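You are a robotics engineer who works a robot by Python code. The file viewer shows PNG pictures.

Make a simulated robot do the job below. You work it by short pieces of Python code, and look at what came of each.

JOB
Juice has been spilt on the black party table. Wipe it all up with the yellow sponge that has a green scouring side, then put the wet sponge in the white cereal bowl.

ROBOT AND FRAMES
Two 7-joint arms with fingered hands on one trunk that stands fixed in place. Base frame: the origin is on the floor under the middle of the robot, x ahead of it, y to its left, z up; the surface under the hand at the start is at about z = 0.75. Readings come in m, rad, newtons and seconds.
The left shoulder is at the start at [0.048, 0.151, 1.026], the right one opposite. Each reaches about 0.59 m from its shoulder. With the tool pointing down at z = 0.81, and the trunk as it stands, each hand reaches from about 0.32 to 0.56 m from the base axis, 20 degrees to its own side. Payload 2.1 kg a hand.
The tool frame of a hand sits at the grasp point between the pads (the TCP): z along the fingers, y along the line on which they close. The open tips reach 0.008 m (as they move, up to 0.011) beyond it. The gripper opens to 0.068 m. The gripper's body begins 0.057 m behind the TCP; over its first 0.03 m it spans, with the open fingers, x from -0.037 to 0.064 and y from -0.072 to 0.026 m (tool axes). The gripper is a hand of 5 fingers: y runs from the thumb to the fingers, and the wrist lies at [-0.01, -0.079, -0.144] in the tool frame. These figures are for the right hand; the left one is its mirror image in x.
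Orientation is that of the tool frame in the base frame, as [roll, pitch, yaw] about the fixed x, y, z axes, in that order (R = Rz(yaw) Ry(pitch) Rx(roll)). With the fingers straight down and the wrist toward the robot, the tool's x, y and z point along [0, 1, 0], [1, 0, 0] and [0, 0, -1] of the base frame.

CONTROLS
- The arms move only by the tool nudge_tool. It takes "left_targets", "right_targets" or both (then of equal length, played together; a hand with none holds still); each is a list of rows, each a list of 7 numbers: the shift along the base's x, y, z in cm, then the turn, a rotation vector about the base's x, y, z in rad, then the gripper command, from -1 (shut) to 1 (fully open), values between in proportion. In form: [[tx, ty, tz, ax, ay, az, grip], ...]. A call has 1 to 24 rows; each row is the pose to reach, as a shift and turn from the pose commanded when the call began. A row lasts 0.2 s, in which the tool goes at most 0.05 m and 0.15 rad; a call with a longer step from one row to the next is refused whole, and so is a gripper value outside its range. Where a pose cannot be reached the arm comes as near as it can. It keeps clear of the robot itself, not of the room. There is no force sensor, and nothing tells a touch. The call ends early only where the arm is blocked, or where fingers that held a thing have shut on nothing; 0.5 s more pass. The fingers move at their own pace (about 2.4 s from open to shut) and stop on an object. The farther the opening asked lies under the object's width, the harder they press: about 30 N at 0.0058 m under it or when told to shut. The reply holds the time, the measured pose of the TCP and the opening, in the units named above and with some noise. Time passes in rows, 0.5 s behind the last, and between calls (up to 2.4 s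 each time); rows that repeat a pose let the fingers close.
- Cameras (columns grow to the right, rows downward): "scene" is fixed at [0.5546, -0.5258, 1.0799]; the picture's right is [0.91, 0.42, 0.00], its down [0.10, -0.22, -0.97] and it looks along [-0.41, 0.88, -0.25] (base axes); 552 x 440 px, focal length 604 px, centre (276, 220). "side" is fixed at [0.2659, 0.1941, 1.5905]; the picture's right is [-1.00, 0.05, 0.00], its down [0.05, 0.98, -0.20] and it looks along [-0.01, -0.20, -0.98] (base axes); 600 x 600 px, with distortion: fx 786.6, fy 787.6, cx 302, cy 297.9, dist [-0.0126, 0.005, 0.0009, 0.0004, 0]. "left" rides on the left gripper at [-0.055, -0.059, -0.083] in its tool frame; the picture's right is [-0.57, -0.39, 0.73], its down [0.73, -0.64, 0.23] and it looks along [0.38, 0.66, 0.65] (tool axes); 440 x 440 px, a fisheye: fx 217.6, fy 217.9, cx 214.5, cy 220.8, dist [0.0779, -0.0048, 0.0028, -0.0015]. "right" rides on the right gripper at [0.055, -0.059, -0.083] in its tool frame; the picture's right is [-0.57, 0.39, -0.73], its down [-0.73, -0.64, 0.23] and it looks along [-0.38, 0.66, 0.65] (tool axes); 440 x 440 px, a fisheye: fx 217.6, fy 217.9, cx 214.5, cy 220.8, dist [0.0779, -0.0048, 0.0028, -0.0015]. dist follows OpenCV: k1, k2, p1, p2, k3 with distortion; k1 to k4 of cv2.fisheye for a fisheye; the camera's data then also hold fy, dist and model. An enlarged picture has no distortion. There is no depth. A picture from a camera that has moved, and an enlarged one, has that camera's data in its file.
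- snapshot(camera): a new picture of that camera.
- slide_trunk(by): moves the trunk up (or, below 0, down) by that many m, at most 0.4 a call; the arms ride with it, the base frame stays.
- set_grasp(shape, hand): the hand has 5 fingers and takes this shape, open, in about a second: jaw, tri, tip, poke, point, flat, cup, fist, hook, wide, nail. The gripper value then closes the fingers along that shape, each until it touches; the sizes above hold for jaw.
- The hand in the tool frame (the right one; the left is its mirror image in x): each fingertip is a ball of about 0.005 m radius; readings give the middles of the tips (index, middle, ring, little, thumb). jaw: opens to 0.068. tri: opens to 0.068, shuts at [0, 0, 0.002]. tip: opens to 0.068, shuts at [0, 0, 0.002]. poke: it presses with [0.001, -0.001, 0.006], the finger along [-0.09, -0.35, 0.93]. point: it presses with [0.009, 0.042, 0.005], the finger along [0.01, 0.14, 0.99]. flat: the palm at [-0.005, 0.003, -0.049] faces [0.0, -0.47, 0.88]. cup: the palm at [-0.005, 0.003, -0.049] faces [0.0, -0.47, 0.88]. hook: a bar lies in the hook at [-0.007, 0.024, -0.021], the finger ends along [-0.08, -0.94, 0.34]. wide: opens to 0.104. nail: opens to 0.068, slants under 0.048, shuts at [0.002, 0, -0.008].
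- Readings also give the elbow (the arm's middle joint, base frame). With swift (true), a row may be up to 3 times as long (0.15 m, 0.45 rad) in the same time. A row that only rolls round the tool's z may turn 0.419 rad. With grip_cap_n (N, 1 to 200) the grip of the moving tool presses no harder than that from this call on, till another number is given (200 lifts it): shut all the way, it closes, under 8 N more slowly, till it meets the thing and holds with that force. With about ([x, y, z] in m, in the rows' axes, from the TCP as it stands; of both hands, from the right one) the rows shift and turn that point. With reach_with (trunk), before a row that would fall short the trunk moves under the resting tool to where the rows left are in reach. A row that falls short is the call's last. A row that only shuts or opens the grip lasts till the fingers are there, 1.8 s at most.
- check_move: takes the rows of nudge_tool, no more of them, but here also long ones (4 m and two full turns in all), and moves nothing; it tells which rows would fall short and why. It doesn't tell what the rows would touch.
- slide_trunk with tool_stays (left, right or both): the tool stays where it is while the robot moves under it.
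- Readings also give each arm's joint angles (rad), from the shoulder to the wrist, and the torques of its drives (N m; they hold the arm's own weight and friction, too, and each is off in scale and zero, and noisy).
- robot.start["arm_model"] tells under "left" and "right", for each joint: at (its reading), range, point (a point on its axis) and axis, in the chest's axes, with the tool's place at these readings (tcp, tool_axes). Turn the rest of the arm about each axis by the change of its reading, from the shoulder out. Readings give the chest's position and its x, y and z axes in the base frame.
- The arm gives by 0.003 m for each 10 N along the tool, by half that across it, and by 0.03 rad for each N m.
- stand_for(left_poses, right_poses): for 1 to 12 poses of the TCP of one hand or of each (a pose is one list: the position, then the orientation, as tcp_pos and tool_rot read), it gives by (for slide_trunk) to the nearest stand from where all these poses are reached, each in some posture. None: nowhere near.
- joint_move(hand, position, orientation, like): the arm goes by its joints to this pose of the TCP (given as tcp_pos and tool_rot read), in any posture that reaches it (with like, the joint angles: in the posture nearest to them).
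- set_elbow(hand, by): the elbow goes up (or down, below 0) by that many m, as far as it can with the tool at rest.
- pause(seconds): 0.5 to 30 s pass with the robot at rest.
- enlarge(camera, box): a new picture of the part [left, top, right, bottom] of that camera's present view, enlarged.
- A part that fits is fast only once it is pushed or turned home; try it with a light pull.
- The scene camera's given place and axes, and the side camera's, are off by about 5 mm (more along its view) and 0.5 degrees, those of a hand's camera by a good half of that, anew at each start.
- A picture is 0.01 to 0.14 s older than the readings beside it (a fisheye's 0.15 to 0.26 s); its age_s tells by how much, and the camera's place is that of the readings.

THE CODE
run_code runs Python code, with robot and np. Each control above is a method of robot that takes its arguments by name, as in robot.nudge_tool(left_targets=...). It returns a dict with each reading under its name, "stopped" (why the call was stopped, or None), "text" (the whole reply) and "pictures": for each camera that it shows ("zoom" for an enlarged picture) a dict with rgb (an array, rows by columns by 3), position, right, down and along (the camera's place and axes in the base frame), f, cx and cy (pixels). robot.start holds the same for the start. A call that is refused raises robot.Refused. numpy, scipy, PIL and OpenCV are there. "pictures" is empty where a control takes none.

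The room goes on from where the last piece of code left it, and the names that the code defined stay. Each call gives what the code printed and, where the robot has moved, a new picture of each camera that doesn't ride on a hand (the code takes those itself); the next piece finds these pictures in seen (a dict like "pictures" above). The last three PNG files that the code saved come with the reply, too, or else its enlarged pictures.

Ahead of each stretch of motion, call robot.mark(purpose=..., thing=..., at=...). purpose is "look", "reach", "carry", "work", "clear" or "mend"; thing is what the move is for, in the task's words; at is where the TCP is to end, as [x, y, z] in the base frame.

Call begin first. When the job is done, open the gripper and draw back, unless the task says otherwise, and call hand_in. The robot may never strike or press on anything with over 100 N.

Request:
begin()

```text
The code runs in /workdir/runs/start0.
time_s: 0.0
left_tcp_pos: [0.2895, 0.2245, 1.0373]
left_tool_rot: [-3.142, -0.001, 1.57]
left_width: 0.0676
left_shape: jaw
left_fingertips: [[-0.0039, 0.0376, 0.0016], [0.0073, 0.0387, 0.0019], [0.018, 0.0391, -0.0001], [0.0284, 0.0372, -0.0131], [0.0002, -0.0388, 0.0008]]
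left_joint angles: [1.464, 1.185, -0.389, 2.199, 1.515, -2.014, 0.817]
left_joint torques: [2.93, 1.05, 1.79, -0.64, -0.13, 0.08, 0.0]
left_elbow: [0.1422, 0.3488, 1.0261]
right_tcp_pos: [0.4127, -0.0479, 1.0534]
right_tool_rot: [-3.14, 0.002, 1.573]
right_width: 0.0678
right_shape: jaw
right_fingertips: [[0.0041, 0.0384, 0.0018], [-0.007, 0.0393, 0.0028], [-0.0187, 0.039, 0.0], [-0.0279, 0.0364, -0.0131], [-0.0004, -0.0392, 0.0005]]
right_joint angles: [2.032, 0.417, -1.248, 1.508, -1.873, 1.735, -2.124]
right_joint torques: [6.11, -0.13, 2.56, -0.3, -0.18, -0.18, 0.01]
right_elbow: [0.2408, -0.2183, 1.1034]
trunk travel left (down, up): [-0.267, 0.637]
chest position: [0.0327, 0.001, 1.0274]
chest axes: [[0.9915, 0.0002, -0.13], [-0.0004, 1.0, -0.0012], [0.13, 0.0012, 0.9915]]
at 0 s; pictures: scene, side
```

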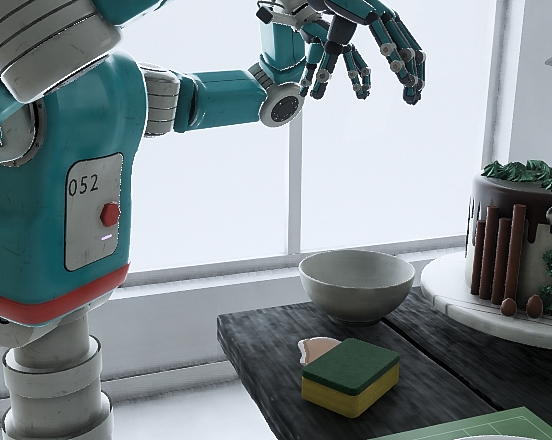

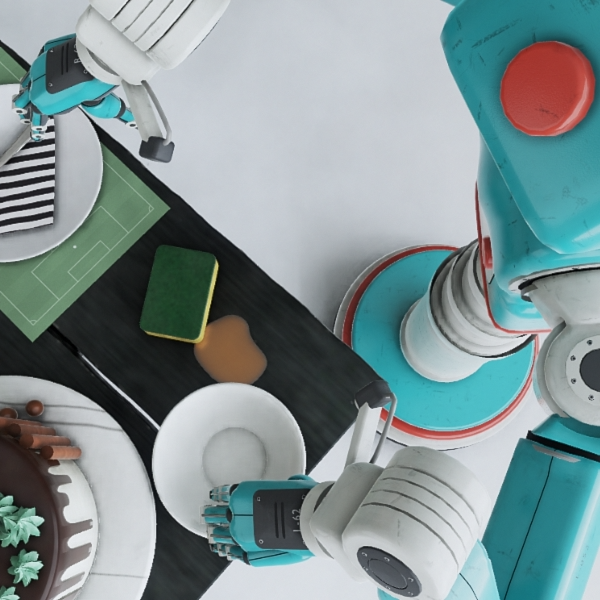

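```python
import json
from PIL import Image
print(robot.start.keys())
print(robot.start['arm_model'])
for k,p in robot.start['pictures'].items():
    print(k,{a:b for a,b in p.items() if a!='rgb'})
z1=robot.enlarge(camera='side',box=[120,220,320,420])
z2=robot.enlarge(camera='scene',box=[260,230,460,430])
print(z1['text'])
for z in (z1,z2):
    print({a:b for a,b in z['pictures']['zoom'].items() if a!='rgb'}, z['pictures']['zoom']['rgb'].shape)
```

```text
dict_keys(['stopped', 'text', 'time_s', 'left_tcp_pos', 'left_tool_rot', 'left_width', 'left_shape', 'left_fingertips', 'left_joint angles', 'left_joint torques', 'left_elbow', 'right_tcp_pos', 'right_tool_rot', 'right_width', 'right_shape', 'right_fingertips', 'right_joint angles', 'right_joint torques', 'right_elbow', 'trunk travel left (down, up)', 'chest position', 'chest axes', 'pictures', 'arm_model'])
{'left': {'at': [1.46381, 1.18473, -0.38834, 2.19964, 1.51547, -2.01341, 0.81734], 'range': [[-1.15192, 2.96706], [-0.40143, 2.56563], [-2.56563, 2.56563], [0.03491, 2.51327], [-2.86234, 2.86234], [-2.00713, 2.00713], [-3.00197, 3.00197]], 'point': [[0.0153, 0.0905, -0.0001], [0.0153, 0.1497, 0.0], [0.0399, 0.2104, -0.0025], [0.1084, 0.3483, 0.0143], [0.1316, 0.3226, 0.0743], [0.1506, 0.2319, 0.1753], [0.1893, 0.2321, 0.1363]], 'axis': [[0.0002, -1.0, -0.0012], [0.1023, -0.0011, 0.9948], [-0.3745, -0.9265, 0.0375], [0.8142, -0.3479, -0.4648], [-0.1386, 0.661, -0.7375], [-0.518, -0.683, -0.5149], [-0.7034, -0.0023, 0.7108]], 'slides': [False, False, False, False, False, False, False], 'tcp': [0.2484, 0.2225, 0.0434], 'tool_axes': [[-0.0006, 1.0, 0.0027], [0.991, 0.0002, 0.134], [0.134, 0.0028, -0.991]]}, 'right': {'at': [2.03121, 0.41713, -1.24843, 1.50814, -1.87256, 1.73521, -2.12319], 'range': [[-1.15192, 2.96706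], [-0.40143, 2.56563], [-2.56563, 2.56563], [0.03491, 2.51327], [-2.86234, 2.86234], [-2.00713, 2.00713], [-3.00197, 3.00197]], 'point': [[0.0154, -0.0929, -0.0003], [0.0154, -0.152, -0.0004], [0.0689, -0.1786, 0.0265], [0.199, -0.2186, 0.1006], [0.2356, -0.1761, 0.1413], [0.2702, -0.061, 0.2073], [0.3088, -0.0609, 0.1682]], 'axis': [[0.0002, -1.0, -0.0012], [0.4484, 0.0011, -0.8939], [0.8172, -0.4056, 0.4094], [-0.54, -0.2906, 0.7899], [0.2522, 0.8395, 0.4812], [-0.6063, 0.5247, -0.5976], [0.7027, 0.0018, -0.7114]], 'slides': [False, False, False, False, False, False, False], 'tcp': [0.3678, -0.0508, 0.0753], 'tool_axes': [[-0.0013, 1.0, 0.0012], [0.9911, 0.0011, 0.1331], [0.1331, 0.0014, -0.9911]]}}
scene {'position': array([ 0.5546, -0.5258,  1.0799]), 'right': array([0.9065, 0.4222, 0.    ]), 'down': array([ 0.1043, -0.2239, -0.969 ]), 'along': array([-0.4091,  0.8784, -0.247 ]), 'f': 604.4, 'cx': 276.0, 'cy': 220.0, 'age_s': 0.136}
right {'position': array([0.354 , 0.0072, 1.1371]), 'right': array([ 0.3894, -0.565 ,  0.7275]), 'down': array([-0.6398, -0.7341, -0.2276]), 'along': array([ 0.6626, -0.3767, -0.6474]), 'f': 217.6, 'cx': 214.5, 'cy': 220.8, 'fy': 217.9, 'dist': array([ 0.0779, -0.0048,  0.0028, -0.0015]), 'model': 'fisheye', 'age_s': 0.187}
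left {'position': array([0.2318, 0.1695, 1.1198]), 'right': array([-0.388 , -0.5665, -0.727 ]), 'down': array([-0.6408,  0.7328, -0.229 ]), 'along': array([ 0.6625,  0.377 , -0.6473]), 'f': 217.6, 'cx': 214.5, 'cy': 220.8, 'fy': 217.9, 'dist': array([ 0.0779, -0.0048,  0.0028, -0.0015]), 'model': 'fisheye', 'age_s': 0.187}
side {'position': array([0.2659, 0.1941, 1.5905]), 'right': array([-0.9987,  0.051 ,  0.    ]), 'down': array([ 0.05  ,  0.9793, -0.196 ]), 'along': array([-0.01  , -0.1958, -0.9806]), 'f': 786.6, 'cx': 302.0, 'cy': 297.9, 'fy': 787.6, 'dist': array([-0.0126,  0.005 ,  0.0009,  0.0004,  0.    ]), 'model': 'radial', 'age_s': 0.127}
3.00 times; it has an f, cx and cy of its own
{'position': array([0.2659, 0.1941, 1.5905]), 'right': array([-0.9987,  0.051 ,  0.    ]), 'down': array([ 0.05  ,  0.9793, -0.196 ]), 'along': array([-0.01  , -0.1958, -0.9806]), 'f': 2356.9, 'cx': 546.0, 'cy': 233.9, 'age_s': 0.127} (600, 600, 3)
{'position': array([ 0.5546, -0.5258,  1.0799]), 'right': array([0.9065, 0.4222, 0.    ]), 'down': array([ 0.1043, -0.2239, -0.969 ]), 'along': array([-0.4091,  0.8784, -0.247 ]), 'f': 1329.8, 'cx': 91.2, 'cy': -22.0, 'age_s': 0.136} (440, 552, 3)
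at 0 s; pictures: 002_zoom.png, 003_zoom.png
```

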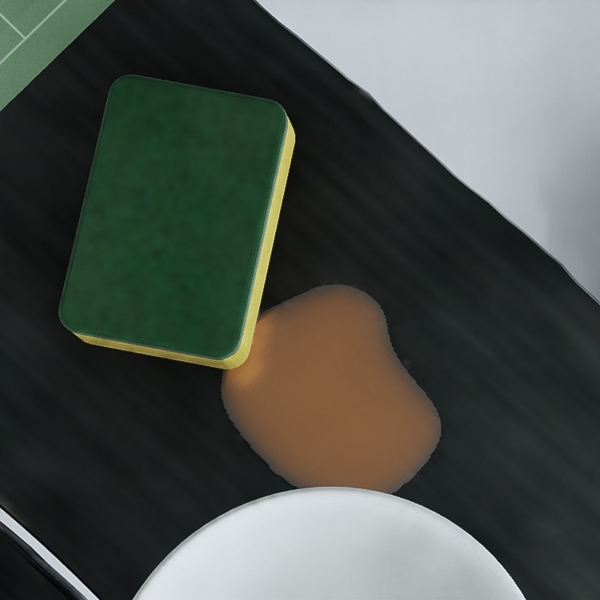

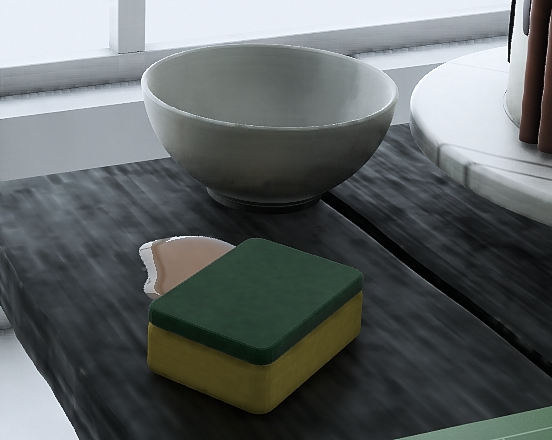

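```python
import cv2
S=robot.start
for k in ('left','right'):
    Image.fromarray(S['pictures'][k]['rgb']).resize((880,880),Image.LANCZOS).save(f'{k}0.png')
zs=robot.enlarge(camera='scene',box=[290,325,410,425])['pictures']['zoom']
print({a:b for a,b in zs.items() if a!='rgb'})
Image.fromarray(zs['rgb']).resize((1104,880),Image.LANCZOS).save('zs.png')
```

```text
{'position': array([ 0.5546, -0.5258,  1.0799]), 'right': array([0.9065, 0.4222, 0.    ]), 'down': array([ 0.1043, -0.2239, -0.969 ]), 'along': array([-0.4091,  0.8784, -0.247 ]), 'f': 2659.6, 'cx': -49.6, 'cy': -462.0, 'age_s': 0.136}
at 0 s; pictures: left0.png, right0.png, zs.png
```

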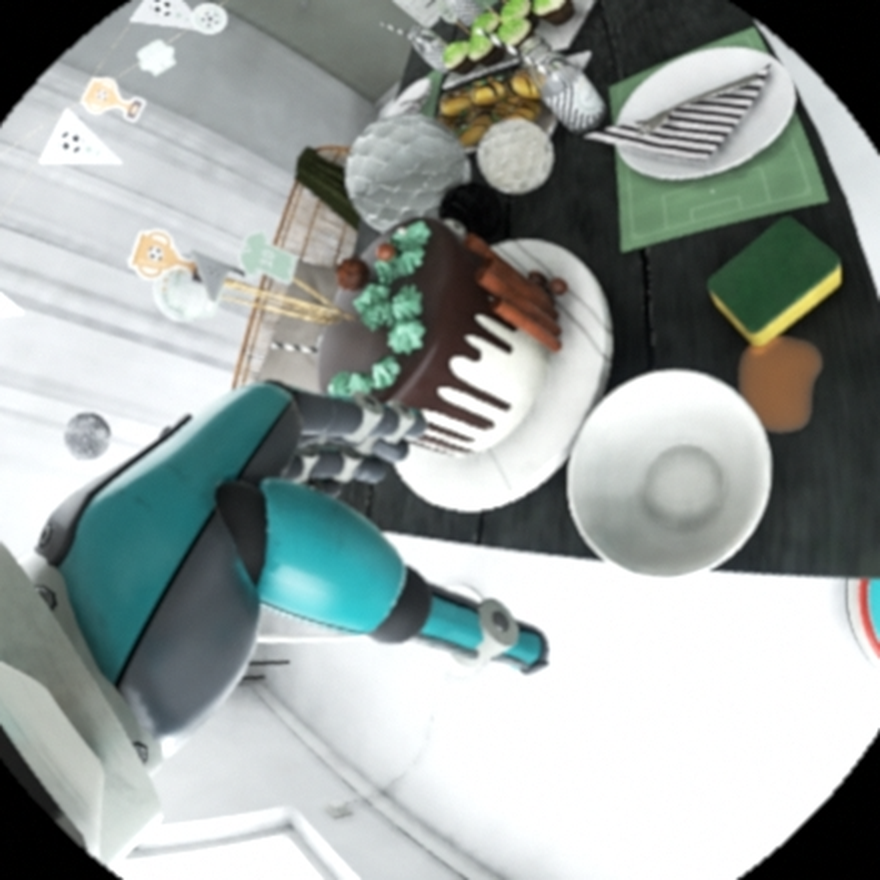

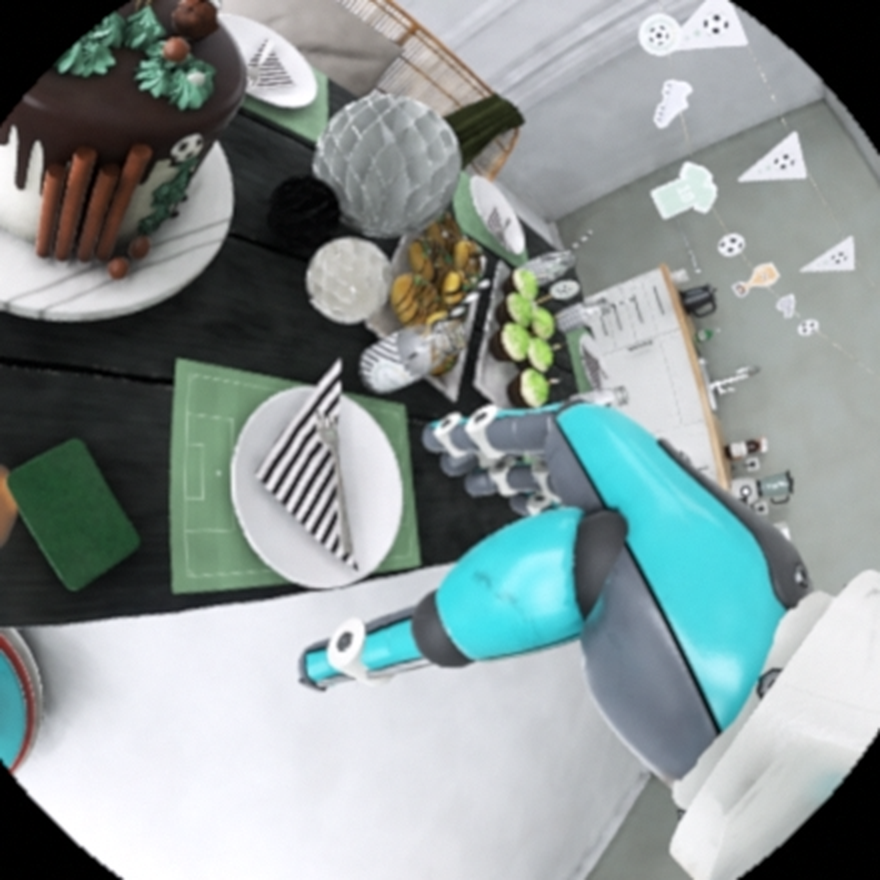

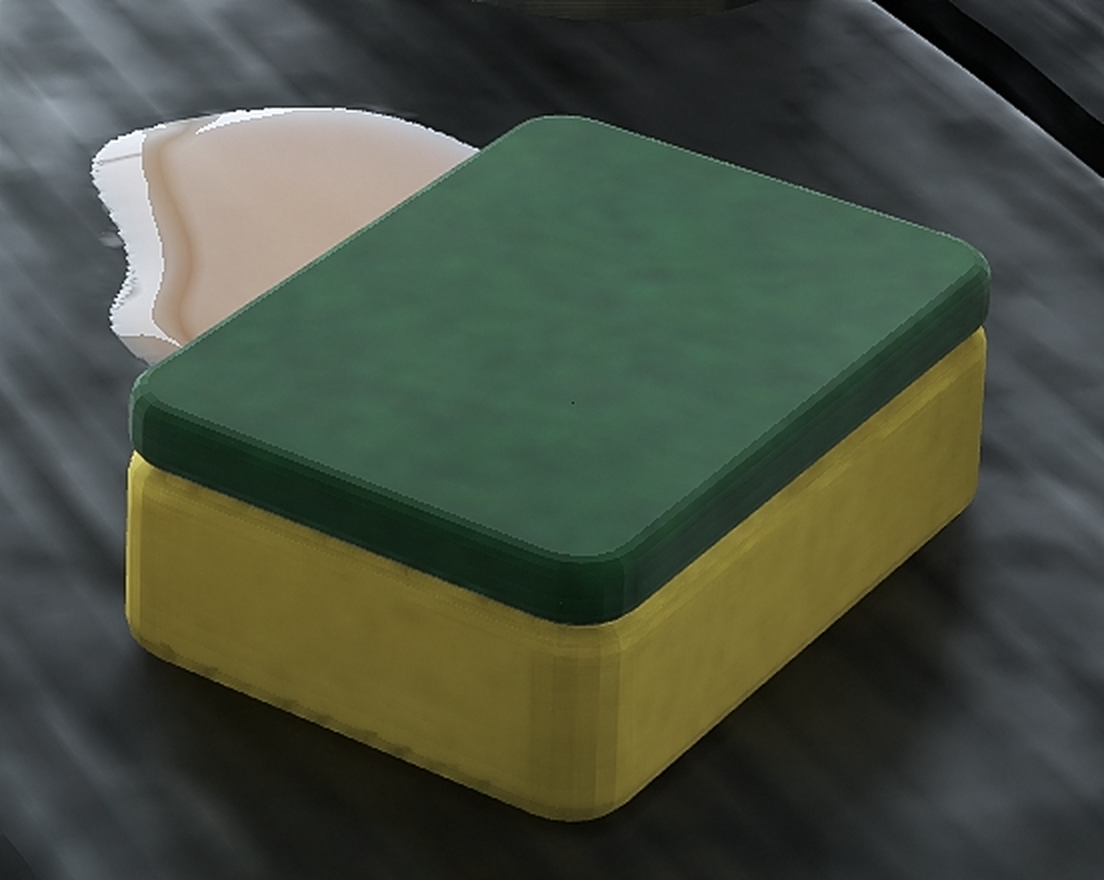

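```python
from scipy.optimize import least_squares
from scipy.spatial.transform import Rotation as Rot
np.set_printoptions(precision=4,suppress=True,linewidth=160)
def Kmat(c): return np.array([[c['f'],0,c['cx']],[0,c.get('fy',c['f']),c['cy']],[0,0,1.]])
def Rc(c): return np.array([c['right'],c['down'],c['along']],float)
def ray(c,uv):
    uv=np.array(uv,float).reshape(-1,1,2)
    m=c.get('model')
    if m=='fisheye': n=cv2.fisheye.undistortPoints(uv,Kmat(c),np.array(c['dist'],float))
    elif m: n=cv2.undistortPoints(uv,Kmat(c),np.array(c['dist'],float))
    else: n=cv2.undistortPoints(uv,Kmat(c),None)
    n=n.reshape(-1,2); d=np.c_[n,np.ones(len(n))]@Rc(c)
    return d/np.linalg.norm(d,axis=1)[:,None]
def proj(c,P):
    P=np.array(P,float).reshape(-1,3); q=(P-c['position'])@Rc(c).T
    m=c.get('model')
    if m=='fisheye': return cv2.fisheye.projectPoints(q.reshape(-1,1,3),np.zeros(3),np.zeros(3),Kmat(c),np.array(c['dist'],float))[0].reshape(-1,2)
    return cv2.projectPoints(q.reshape(-1,1,3),np.zeros(3),np.zeros(3),Kmat(c),np.array(c['dist'],float) if m else None)[0].reshape(-1,2)
def onz(c,uv,z):
    d=ray(c,uv); t=(z-c['position'][2])/d[:,2]
    return c['position']+d*t[:,None]
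def tri(*obs):
    A=np.zeros((3,3));b=np.zeros(3);L=[]
    for c,uv in obs:
        d=ray(c,uv)[0];M=np.eye(3)-np.outer(d,d);A+=M;b+=M@c['position'];L.append((M,c['position']))
    p=np.linalg.solve(A,b)
    return p,[round(float(np.linalg.norm(M@(p-o))),4) for M,o in L]
C=S['pictures'];Z1=z1['pictures']['zoom'];Z2=z2['pictures']['zoom']
# sharp corners of top
side_c=[(114,70),(293,101),(238,364),(54,327)]
sc_c=[(598,577),(112,392),(552,103),(1012,252)]
l_c=[(790,213),(846,266),(751,337),(706,283)]
r_c=[(143,543),(74,594),(5,471),(79,435)]
for a,b,l,r in zip(side_c,sc_c,l_c,r_c):
    print(tri((Z1,a),(zs,np.array(b)/2)), tri((Z1,a),(zs,np.array(b)/2),(C['left'],np.array(l)/2),(C['right'],np.array(r)/2)))
for z in (0.775,0.78,0.785):
    print(z)
    print(onz(Z1,side_c,z)[:,:2].ravel());print(onz(zs,np.array(sc_c)/2,z)[:,:2].ravel());print(onz(C['left'],np.array(l_c)/2,z)[:,:2].ravel());print(onz(C['right'],np.array(r_c)/2,z)[:,:2].ravel())
zb=robot.enlarge(camera='side',box=[130,360,330,560])['pictures']['zoom']
zb2=robot.enlarge(camera='scene',box=[290,235,430,345])['pictures']['zoom']
```

```text
(array([ 0.4071, -0.0334,  0.7855]), [0.0, 0.0]) (array([ 0.4081, -0.0328,  0.7846]), [0.0012, 0.0013, 0.0024, 0.0021])
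(array([ 0.3445, -0.0186,  0.7859]), [0.0003, 0.0003]) (array([ 0.3458, -0.0174,  0.7829]), [0.0025, 0.0027, 0.0057, 0.0047])
(array([0.3662, 0.0738, 0.7863]), [0.0004, 0.0004]) (array([0.3695, 0.0744, 0.7849]), [0.0035, 0.0032, 0.0044, 0.0062])
(array([0.4292, 0.0577, 0.7864]), [0.0002, 0.0002]) (array([0.4302, 0.0579, 0.7854]), [0.0011, 0.0012, 0.0031, 0.0029])
0.775
[ 0.4089 -0.0363  0.3453 -0.0216  0.3673  0.072   0.4313  0.0557]
[ 0.4018 -0.0158  0.337   0.0002  0.3593  0.0971  0.4246  0.0805]
[ 0.413  -0.0358  0.3475 -0.0152  0.3741  0.0762  0.4365  0.0577]
[ 0.4114 -0.0352  0.3489 -0.0215  0.3755  0.0732  0.4337  0.0567]
0.78
[ 0.408  -0.0349  0.3448 -0.0203  0.3667  0.0728  0.4303  0.0565]
[ 0.4043 -0.0241  0.3406 -0.0084  0.3625  0.0869  0.4267  0.0705]
[ 0.4104 -0.0328  0.3458 -0.0125  0.372   0.0776  0.4336  0.0593]
[ 0.4106 -0.0346  0.3489 -0.0211  0.3752  0.0723  0.4326  0.056 ]
0.785
[ 0.4072 -0.0335  0.3443 -0.019   0.3661  0.0735  0.4293  0.0574]
[ 0.4068 -0.0325  0.3442 -0.017   0.3658  0.0767  0.4289  0.0606]
[ 0.4078 -0.0299  0.3442 -0.0099  0.37    0.0789  0.4306  0.061 ]
[ 0.4098 -0.034   0.349  -0.0207  0.3749  0.0714  0.4315  0.0553]
at 0 s; pictures: 005_zoom.png, 006_zoom.png
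```

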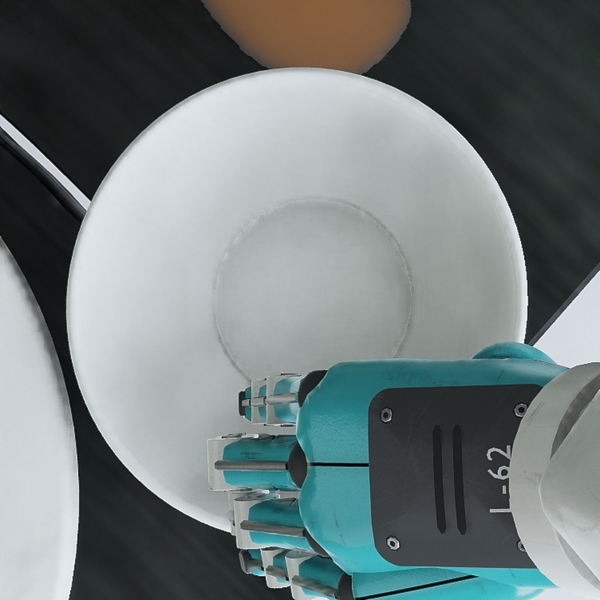

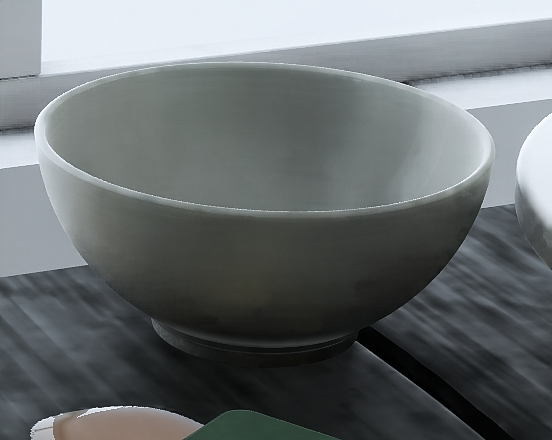

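```python
def fitcircle(obs,x0):
    def res(x):
        out=[]
        for c,uv in obs:
            th=np.linspace(0,2*np.pi,1500);P=np.c_[x[0]+x[3]*np.cos(th),x[1]+x[3]*np.sin(th),np.full_like(th,x[2])]
            q=proj(c,P)
            for u in uv: out.append(np.min(np.linalg.norm(q-np.array(u),axis=1))/c['f']*800)
        return out
    r=least_squares(res,x0,diff_step=1e-3,x_scale=0.01);return r.x,np.abs(r.fun).max()
bowl,e=fitcircle([(zb,[(300,67),(66,305),(527,300),(135,139),(463,137),(135,475),(226,530)]),(zb2,[(35,132),(495,152),(240,62),(290,217),(120,196),(420,205),(100,80),(420,90)])],[0.35,0.2,0.82,0.075]);print('bowl',bowl,e)
# sponge bottom
for z in (0.748,0.75,0.752,0.755):
    print(z,onz(zs,[(590/2,838/2)],z))
# puddle
im=Z1['rgb'].astype(int);m=((im[...,0]-im[...,2]>25)&(im[...,0]-im[...,1]>15)).astype(np.uint8)
cs,_=cv2.findContours(m,cv2.RETR_EXTERNAL,cv2.CHAIN_APPROX_NONE);cs=sorted(cs,key=len)[::-1];print([len(c) for c in cs])
pud=onz(Z1,cs[0].reshape(-1,2),0.752);print(pud.min(0),pud.max(0))
im=C['left']['rgb'].astype(int);m=((im[...,0]-im[...,2]>25)&(im[...,0]-im[...,1]>12)).astype(np.uint8);m[:165]=0;m[225:]=0;m[:,:360]=0;m[:,420:]=0
cs,_=cv2.findContours(m,cv2.RETR_EXTERNAL,cv2.CHAIN_APPROX_NONE);cs=sorted(cs,key=len)[::-1]
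pudL=onz(C['left'],cs[0].reshape(-1,2),0.752);print(pudL.min(0),pudL.max(0))
pudS=onz(zs,np.array([(480,150),(400,120),(300,107),(200,116),(110,138),(92,170),(125,270),(110,320),(150,362)])/2,0.752);print(pudS)
edge=onz(C['side'],[(95,125),(170,190),(240,250),(300,303),(380,378),(350,425),(310,470),(232,562),(200,598)],0.752);print(edge)
mat=onz(C['side'],[(104,147),(170,208),(32,341),(0,312)],0.752);print(mat)
stand,e=fitcircle([(C['side'],[(0,375),(60,386),(110,415),(140,460),(155,520),(150,570),(140,598)]),(C['scene'],[(421,280),(440,257),(465,251),(440,297),(490,316),(550,327)])],[0.57,0.26,0.81,0.15]);print('stand',stand,e)
import matplotlib;matplotlib.use('Agg');import matplotlib.pyplot as plt
sp=np.array([[0.4071,-0.0334],[0.3445,-0.0186],[0.3662,0.0738],[0.4292,0.0577]])
def basemap():
    fig,ax=plt.subplots(figsize=(9,9));th=np.linspace(0,2*np.pi,100)
    ax.plot(*pud[:,:2].T,'orange');ax.plot(*pudL[:,:2].T,'r');ax.plot(*pudS[:,:2].T,'b.');ax.plot(*edge[:,:2].T,'k');ax.plot(*mat[:,:2].T,'g');ax.fill(*sp.T,'y')
    for b in (bowl,stand): ax.plot(b[0]+b[3]*np.cos(th),b[1]+b[3]*np.sin(th),'gray')
    ax.set_aspect('equal');ax.grid();ax.set_xlim(.15,.6);ax.set_ylim(-.12,.33);return fig,ax
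fig,ax=basemap();fig.savefig('map.png')
```

```text
bowl [0.3352 0.1948 0.825  0.0741] 1.8776045785470354
0.748 [[ 0.4044 -0.0239  0.748 ]]
0.75 [[ 0.4053 -0.0269  0.75  ]]
0.752 [[ 0.4062 -0.0299  0.752 ]]
0.755 [[ 0.4075 -0.0345  0.755 ]]
[581]
[0.3005 0.0433 0.752 ] [0.3754 0.1164 0.752 ]
[0.306  0.0477 0.752 ] [0.3848 0.1204 0.752 ]
[[0.3403 0.1255 0.752 ]
 [0.3269 0.1298 0.752 ]
 [0.3126 0.1278 0.752 ]
 [0.3009 0.1191 0.752 ]
 [0.2921 0.1072 0.752 ]
 [0.2937 0.0969 0.752 ]
 [0.3093 0.0713 0.752 ]
 [0.3129 0.0576 0.752 ]
 [0.322  0.0493 0.752 ]]
[[ 0.4827 -0.1858  0.752 ]
 [ 0.3986 -0.1037  0.752 ]
 [ 0.3228 -0.0304  0.752 ]
 [ 0.2598  0.0322  0.752 ]
 [ 0.1788  0.1177  0.752 ]
 [ 0.2138  0.1654  0.752 ]
 [ 0.2584  0.2094  0.752 ]
 [ 0.3427  0.2969  0.752 ]
 [ 0.3762  0.33    0.752 ]]
[[ 0.4724 -0.1587  0.752 ]
 [ 0.3989 -0.0827  0.752 ]
 [ 0.5502  0.059   0.752 ]
 [ 0.5856  0.0254  0.752 ]]
stand [0.5522 0.2492 0.8216 0.1446] 2.597112941962744
Traceback (most recent call last):
  File "code4", line 26, in <module>
    import matplotlib;matplotlib.use('Agg');import matplotlib.pyplot as plt
    ^^^^^^^^^^^^^^^^^
ModuleNotFoundError: No module named 'matplotlib'
at 0 s; pictures: none, as the robot has not moved
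```

```python
sp=np.array([[0.4071,-0.0334],[0.3445,-0.0186],[0.3662,0.0738],[0.4292,0.0577]])
def ortho(c,z=0.753,x0=0.22,x1=0.48,y0=-0.06,y1=0.20,s=3000):
    # picture: up = +x, left = +y
    xs=x1-np.arange(int((x1-x0)*s))/s; ys=y1-np.arange(int((y1-y0)*s))/s
    X,Y=np.meshgrid(xs,ys,indexing='ij');P=np.c_[X.ravel(),Y.ravel(),np.full(X.size,z)]
    q=(P-c['position'])@Rc(c).T;K=Kmat(c)
    if c.get('model')=='fisheye':
        r=np.hypot(q[:,0],q[:,1]);t=np.arctan2(r,q[:,2]);k=c['dist'];td=t*(1+k[0]*t**2+k[1]*t**4+k[2]*t**6+k[3]*t**8);n=q[:,:2]*(td/r)[:,None]
    else:
        n=q[:,:2]/q[:,2:]
        if c.get('model'):
            k=c['dist'];r2=(n**2).sum(1);x,y=n.T;f=1+k[0]*r2+k[1]*r2**2
            n=np.c_[x*f+2*k[2]*x*y+k[3]*(r2+2*x*x),y*f+k[2]*(r2+2*y*y)+2*k[3]*x*y]
    u=(n[:,0]*K[0,0]+K[0,2]).reshape(X.shape).astype(np.float32);v=(n[:,1]*K[1,1]+K[1,2]).reshape(X.shape).astype(np.float32)
    o=cv2.remap(c['rgb'],u,v,cv2.INTER_CUBIC).copy()
    for x in np.arange(np.ceil(x0*50)/50,x1,0.02):
        cv2.putText(o,f'{x:.2f}',(0,int((x1-x)*s)),0,0.4,(0,255,255))
        for y in np.arange(np.ceil(y0*50)/50,y1,0.02): cv2.circle(o,(int((y1-y)*s),int((x1-x)*s)),1,(0,255,255),-1)
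    for y in np.arange(np.ceil(y0*50)/50,y1,0.02): cv2.putText(o,f'{y:.2f}',(int((y1-y)*s)-15,12),0,0.4,(0,255,255))
    return o
Image.fromarray(np.hstack([ortho(Z1),ortho(C['left'])])).save('map.png')
a=-np.radians(13.5)
rot=[np.pi,0,np.pi/2+a]
poses=[[0.389,0.02,0.85]+rot,[0.389,0.02,0.77]+rot,[0.36,0.08,0.77]+rot,[0.315,0.08,0.77]+rot,[0.315,0.04,0.77]+rot,[0.33,0.07,0.87]+rot,[0.335,0.195,0.87]+rot,[0.335,0.195,0.79]+rot]
print(robot.stand_for(left_poses=poses)['text'])
p0=np.array(S['left_tcp_pos'])
rows=[list((np.array(p[:3])-p0)*100)+[0,0,a,1] for p in poses]
print(robot.check_move(left_targets=rows)['text'])
```

```text
by: 0.0
every row is in reach
left fingertips at the last pose, as now bent (base frame): [[0.37, 0.182, 0.788], [0.373, 0.192, 0.787], [0.376, 0.203, 0.79], [0.376, 0.213, 0.803], [0.296, 0.203, 0.789]]
at 0 s; pictures: scene, side, map.png
```

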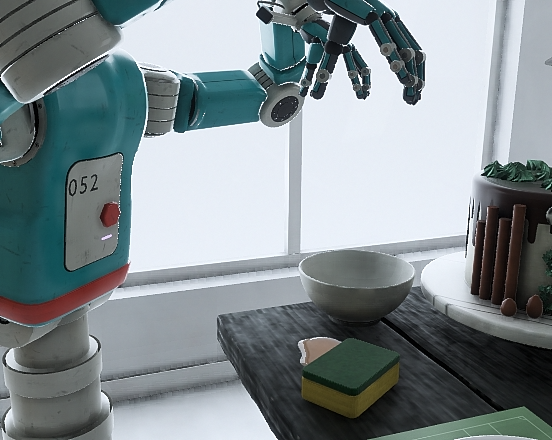

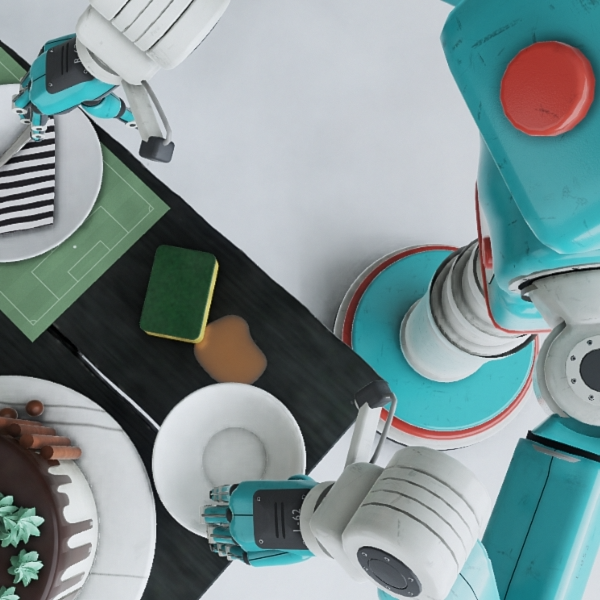

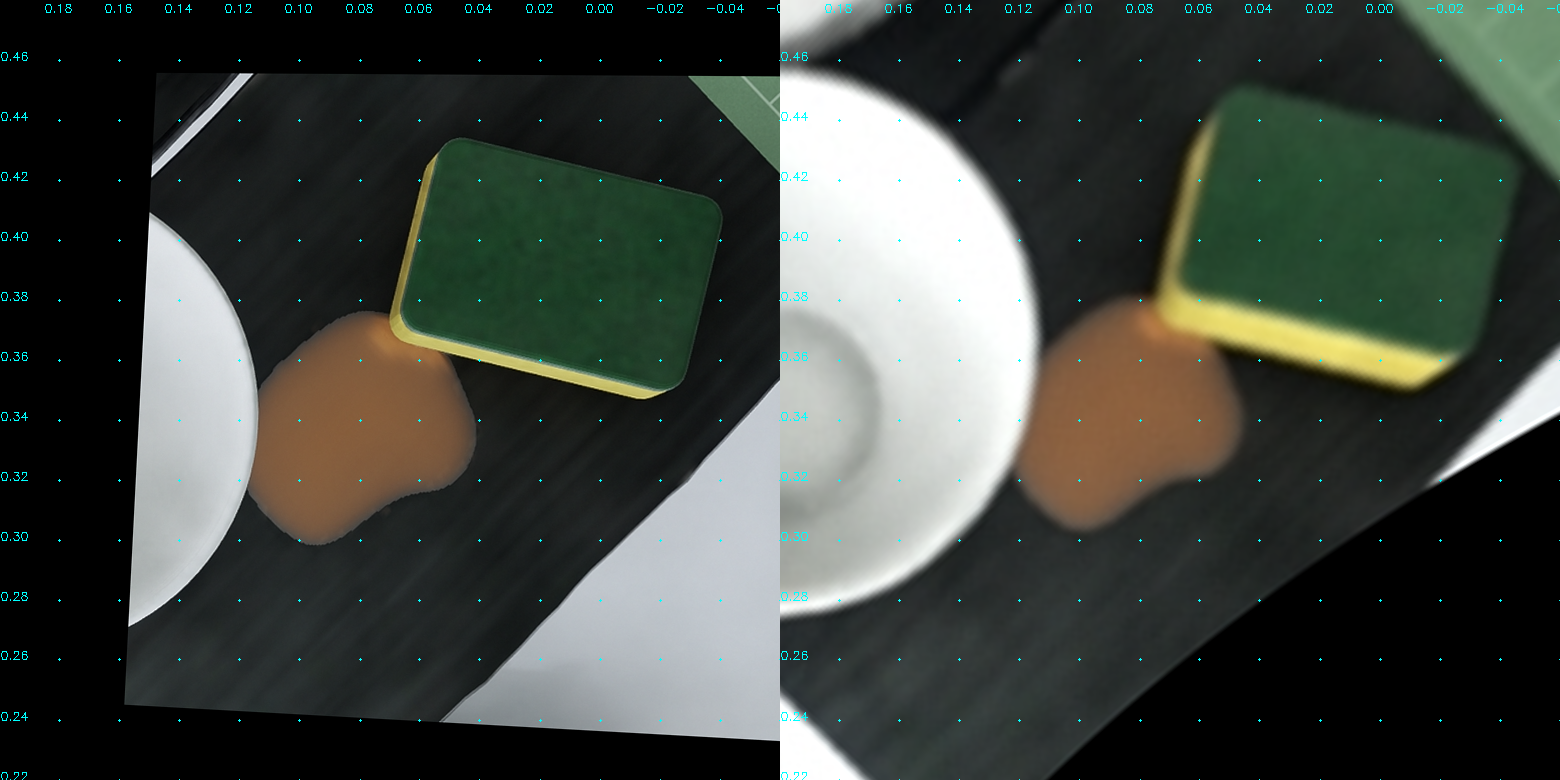

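```python
from scipy.interpolate import CubicSpline
def Rof(r): return Rot.from_euler('xyz',r)
cmd={'p':np.array(S['left_tcp_pos'],float),'R':Rof(S['left_tool_rot'])}
def Rdown(a): return Rof([np.pi,0,np.pi/2+a])
def show(r):
    print({k:r[k] for k in ('stopped','time_s','left_tcp_pos','left_tool_rot','left_width','left_fingertips','left_joint angles','left_joint torques','left_elbow','chest position')})
def mkrows(Ps,Rs,gs):
    if np.isscalar(gs): gs=[gs]*len(Ps)
    return [[float(v) for v in list((np.array(p)-cmd['p'])*100)+list((R*cmd['R'].inv()).as_rotvec())+[g]] for p,R,g in zip(Ps,Rs,gs)]
def play(Ps,Rs,gs,**kw):
    r=robot.nudge_tool(left_targets=mkrows(Ps,Rs,gs),**kw)
    if r['stopped'] is None: cmd['p']=np.array(Ps[-1],float);cmd['R']=Rs[-1]
    else: print(r['text'])
    show(r);return r
def ease(n): 
    t=np.arange(1,n+1)/n;return t*t*(3-2*t)
def bez(pts,s):
    from math import comb
    pts=np.array(pts,float);k=len(pts)-1
    return np.array([sum(comb(k,i)*u**i*(1-u)**(k-i)*pts[i] for i in range(k+1)) for u in s])
def slerp(R1,s):
    d=(R1*cmd['R'].inv()).as_rotvec();return [Rot.from_rotvec(d*u)*cmd['R'] for u in s]
robot.mark(purpose='reach',thing='yellow sponge with a green scouring side',at=[0.389,0.018,0.77])
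r=robot.set_grasp(shape='wide',hand='left');show(r)
s=ease(12)
Ps=bez([cmd['p'],[0.365,0.06,0.93],[0.389,0.018,0.835]],s)
r=play(Ps,slerp(Rdown(a),s),1)
L1=robot.snapshot(camera='left')['pictures']['left']
Image.fromarray(L1['rgb']).resize((1320,1320),Image.LANCZOS).save('l1.png')
```

```text
{'stopped': None, 'time_s': 0.9, 'left_tcp_pos': [0.2901, 0.2238, 1.0367], 'left_tool_rot': [-3.14, -0.001, 1.57], 'left_width': 0.1025, 'left_fingertips': [[-0.0036, 0.0565, -0.0095], [0.0066, 0.0561, -0.0087], [0.0174, 0.055, -0.0102], [0.0301, 0.0503, -0.0235], [0.0, -0.0553, -0.0104]], 'left_joint angles': [1.463, 1.183, -0.389, 2.197, 1.513, -2.012, 0.817], 'left_joint torques': [2.67, 0.98, 1.84, -0.62, -0.13, 0.12, 0.01], 'left_elbow': [0.1425, 0.347, 1.0279], 'chest position': [0.0327, 0.001, 1.0274]}
{'stopped': None, 'time_s': 4.5, 'left_tcp_pos': [0.3879, 0.0172, 0.8343], 'left_tool_rot': [-3.14, -0.003, 1.339], 'left_width': 0.1035, 'left_fingertips': [[-0.0036, 0.0565, -0.0095], [0.0066, 0.0561, -0.0087], [0.0186, 0.057, -0.0118], [0.0299, 0.0517, -0.0263], [-0.0003, -0.0555, -0.0115]], 'left_joint angles': [1.278, 0.49, -1.278, 1.909, 0.674, -1.463, 1.073], 'left_joint torques': [5.66, 0.68, 3.05, 0.83, -0.13, 0.13, -0.03], 'left_elbow': [0.2386, 0.2318, 0.9524], 'chest position': [0.0333, -0.0008, 1.0273]}
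at 4 s; pictures: scene, side, l1.png
```

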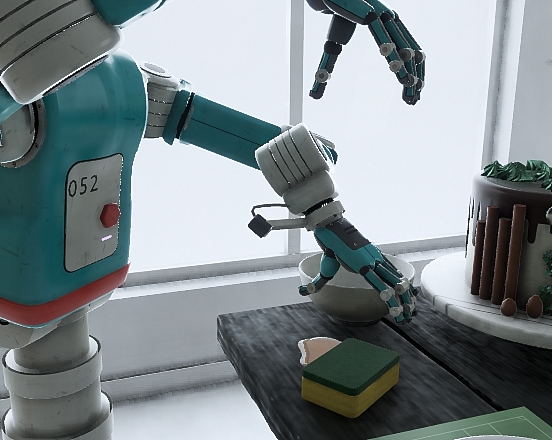

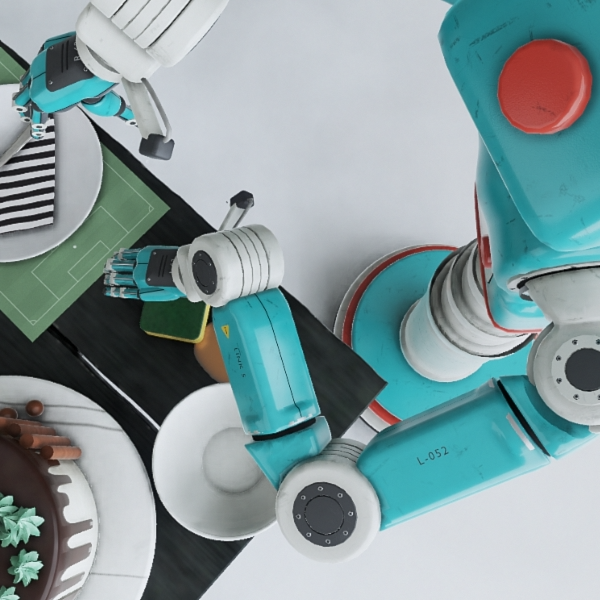

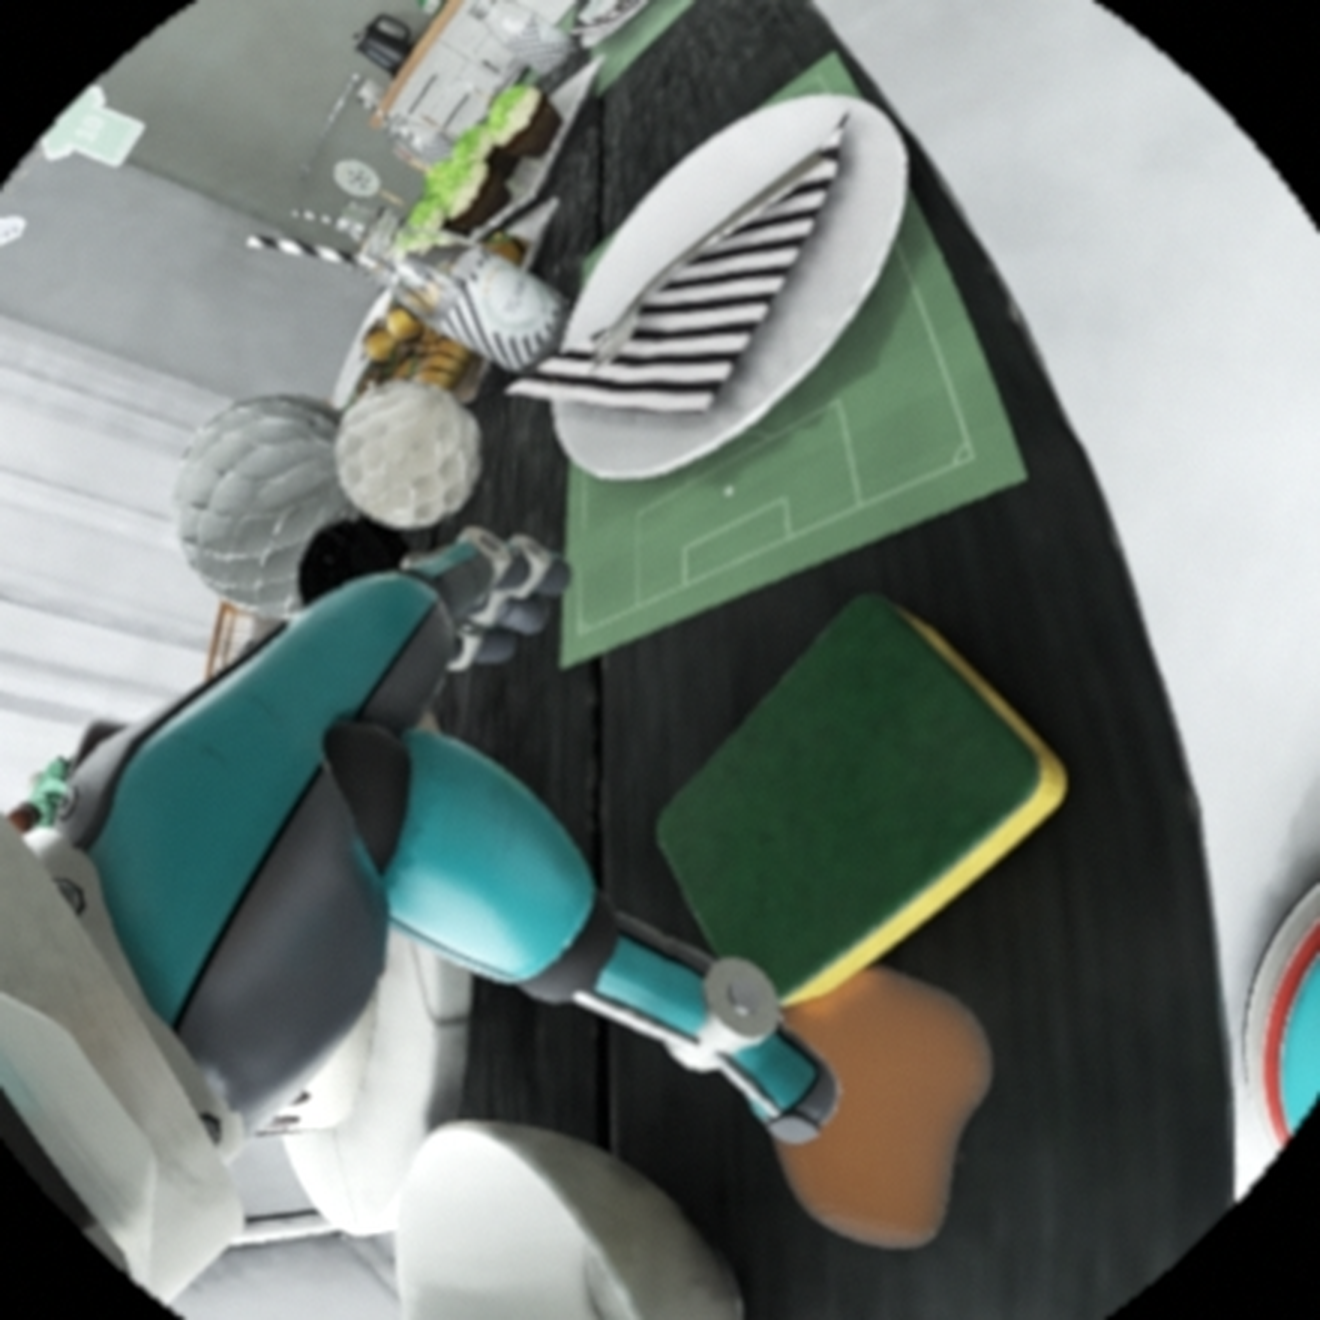

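```python
print({k:v for k,v in L1.items() if k!='rgb'})
# mat corners and marks for table height
pts={'matA':((170,208),(829,202),(172,592),(1027,478)),'matB':((32,341),(621,252),(176,358),(559,670)),'dot':((74.5,247),(712.5,190),(219,472),(729,491))}
for k,(sd,l0,r0,l1) in pts.items():
    o=[(C['side'],sd),(C['left'],(np.array(l0)-.5)/2),(C['right'],(np.array(r0)-.5)/2),(L1,(np.array(l1)-1)/3)]
    print(k,tri(*o),tri(*o[1:]))
l1c=[(868,583),(1052,775),None,(650,825)]
for a_,b,l,r_,q in zip(side_c,sc_c,l_c,r_c,l1c):
    if q is None: continue
    o=[(Z1,a_),(zs,np.array(b)/2),(C['left'],np.array(l)/2),(C['right'],np.array(r_)/2),(L1,(np.array(q)-1)/3)]
    print(tri(*o),tri(*o[2:]),onz(L1,(np.array(q)-1)/3,0.784))
Image.fromarray(np.hstack([ortho(L1,0.752),ortho(L1,0.784)])).save('map.png')
zz=robot.enlarge(camera='scene',box=[285,240,435,360])['pictures']['zoom']
im=cv2.resize(zz['rgb'],None,fx=2,fy=2,interpolation=cv2.INTER_CUBIC)
tips=np.array(r['left_tcp_pos'])+Rof(r['left_tool_rot']).apply(r['left_fingertips'])
for u in proj(zz,tips): cv2.circle(im,tuple((u*2).astype(int).tolist()),int(2*0.005*zz['f']/0.62),(255,0,0),1)
Image.fromarray(im).save('tips.png')
```

```text
{'position': array([ 0.3179, -0.0246,  0.919 ]), 'right': array([-0.5078, -0.4589, -0.7291]), 'down': array([-0.4559,  0.8613, -0.2246]), 'along': array([ 0.7309,  0.2184, -0.6466]), 'f': 217.6, 'cx': 214.5, 'cy': 220.8, 'fy': 217.9, 'dist': array([ 0.0779, -0.0048,  0.0028, -0.0015]), 'model': 'fisheye', 'age_s': 0.16}
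matA (array([ 0.4014, -0.0811,  0.7511]), [0.003, 0.0031, 0.0009, 0.0024]) (array([ 0.403 , -0.0814,  0.749 ]), [0.002, 0.002, 0.0021])
matB (array([0.5509, 0.061 , 0.755 ]), [0.0023, 0.0044, 0.002, 0.0015]) (array([0.5538, 0.0618, 0.7524]), [0.0027, 0.0031, 0.0018])
dot (array([ 0.5065, -0.0422,  0.7545]), [0.0022, 0.003, 0.0018, 0.0007]) (array([ 0.5094, -0.0428,  0.7517]), [0.0018, 0.0021, 0.0009])
(array([ 0.4084, -0.0328,  0.7854]), [0.0015, 0.0015, 0.0027, 0.0018, 0.0019]) (array([ 0.4108, -0.0332,  0.7822]), [0.0017, 0.0013, 0.0018]) [[ 0.4117 -0.0329  0.784 ]]
(array([ 0.3467, -0.0175,  0.7835]), [0.0029, 0.003, 0.0061, 0.004, 0.0035]) (array([ 0.3503, -0.0188,  0.7713]), [0.002, 0.0033, 0.0034]) [[ 0.3503 -0.0176  0.784 ]]
(array([0.4307, 0.0574, 0.7857]), [0.0015, 0.0014, 0.0036, 0.0023, 0.0023]) (array([0.4334, 0.0578, 0.7819]), [0.0021, 0.0023, 0.0021]) [[0.4344 0.0574 0.784 ]]
at 4 s; pictures: map.png, tips.png
```

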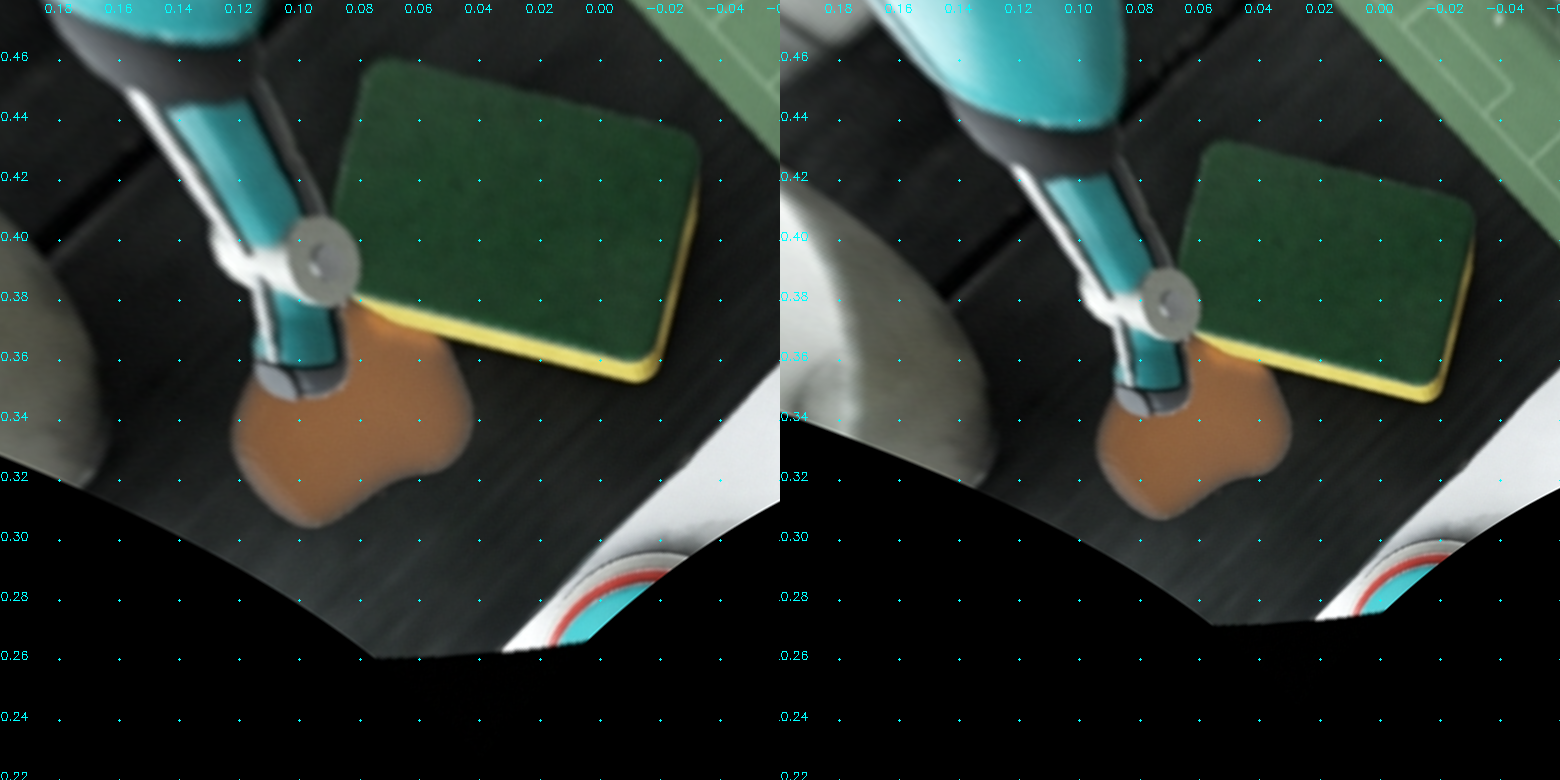

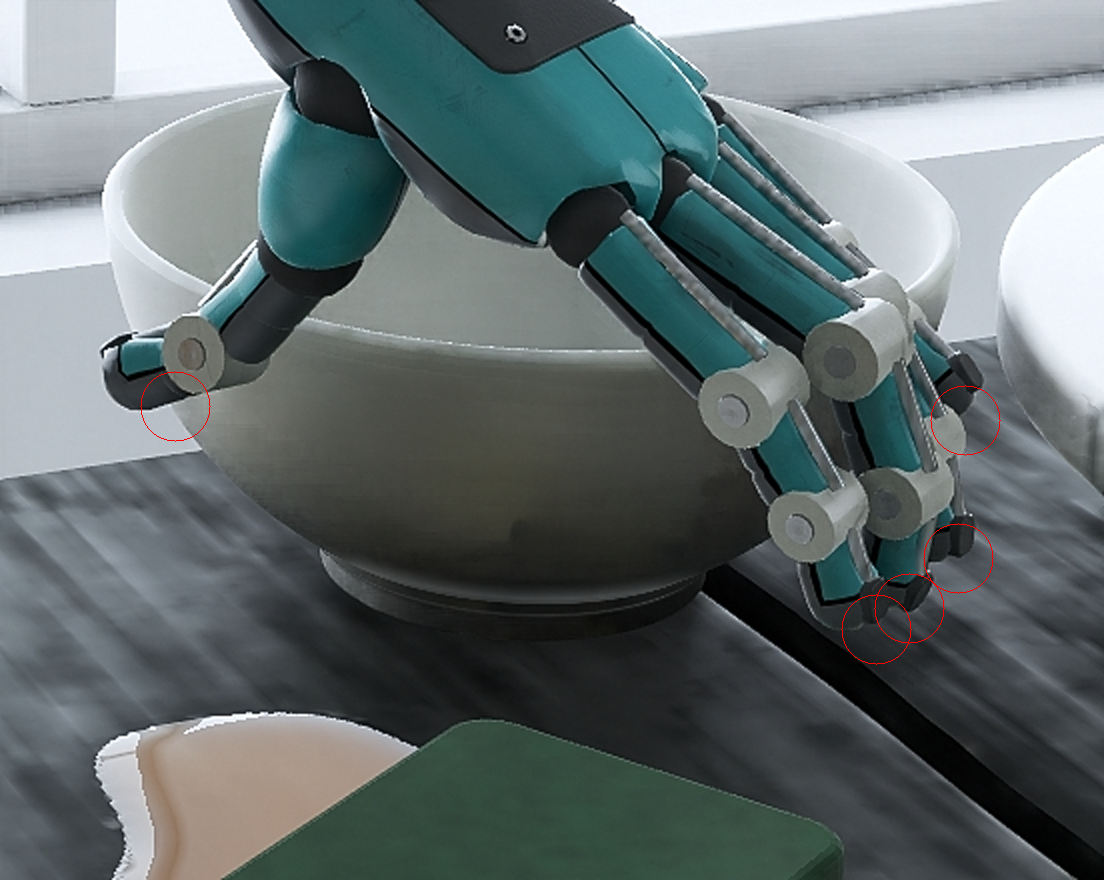

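```python
zr=robot.enlarge(camera='scene',box=[290,0,440,120])['pictures']['zoom']
im=cv2.resize(zr['rgb'],None,fx=2,fy=2,interpolation=cv2.INTER_CUBIC)
Rr=Rof(r['right_tool_rot']);pr=np.array(r['right_tcp_pos'])
tips=pr+Rr.apply(r['right_fingertips'])
for u in proj(zr,tips): cv2.circle(im,tuple((u*2).astype(int).tolist()),int(2*0.005*zr['f']/0.48),(255,0,0),1)
for seg in ([[0,-.032,-.03],[0,-.032,.01]],[[0,.032,-.03],[0,.032,.01]]):
    q=(proj(zr,pr+Rr.apply(seg))*2).astype(int);cv2.line(im,tuple(q[0].tolist()),tuple(q[1].tolist()),(0,200,0),1)
Image.fromarray(im).save('tips.png')
```

```text
at 4 s; pictures: tips.png
```

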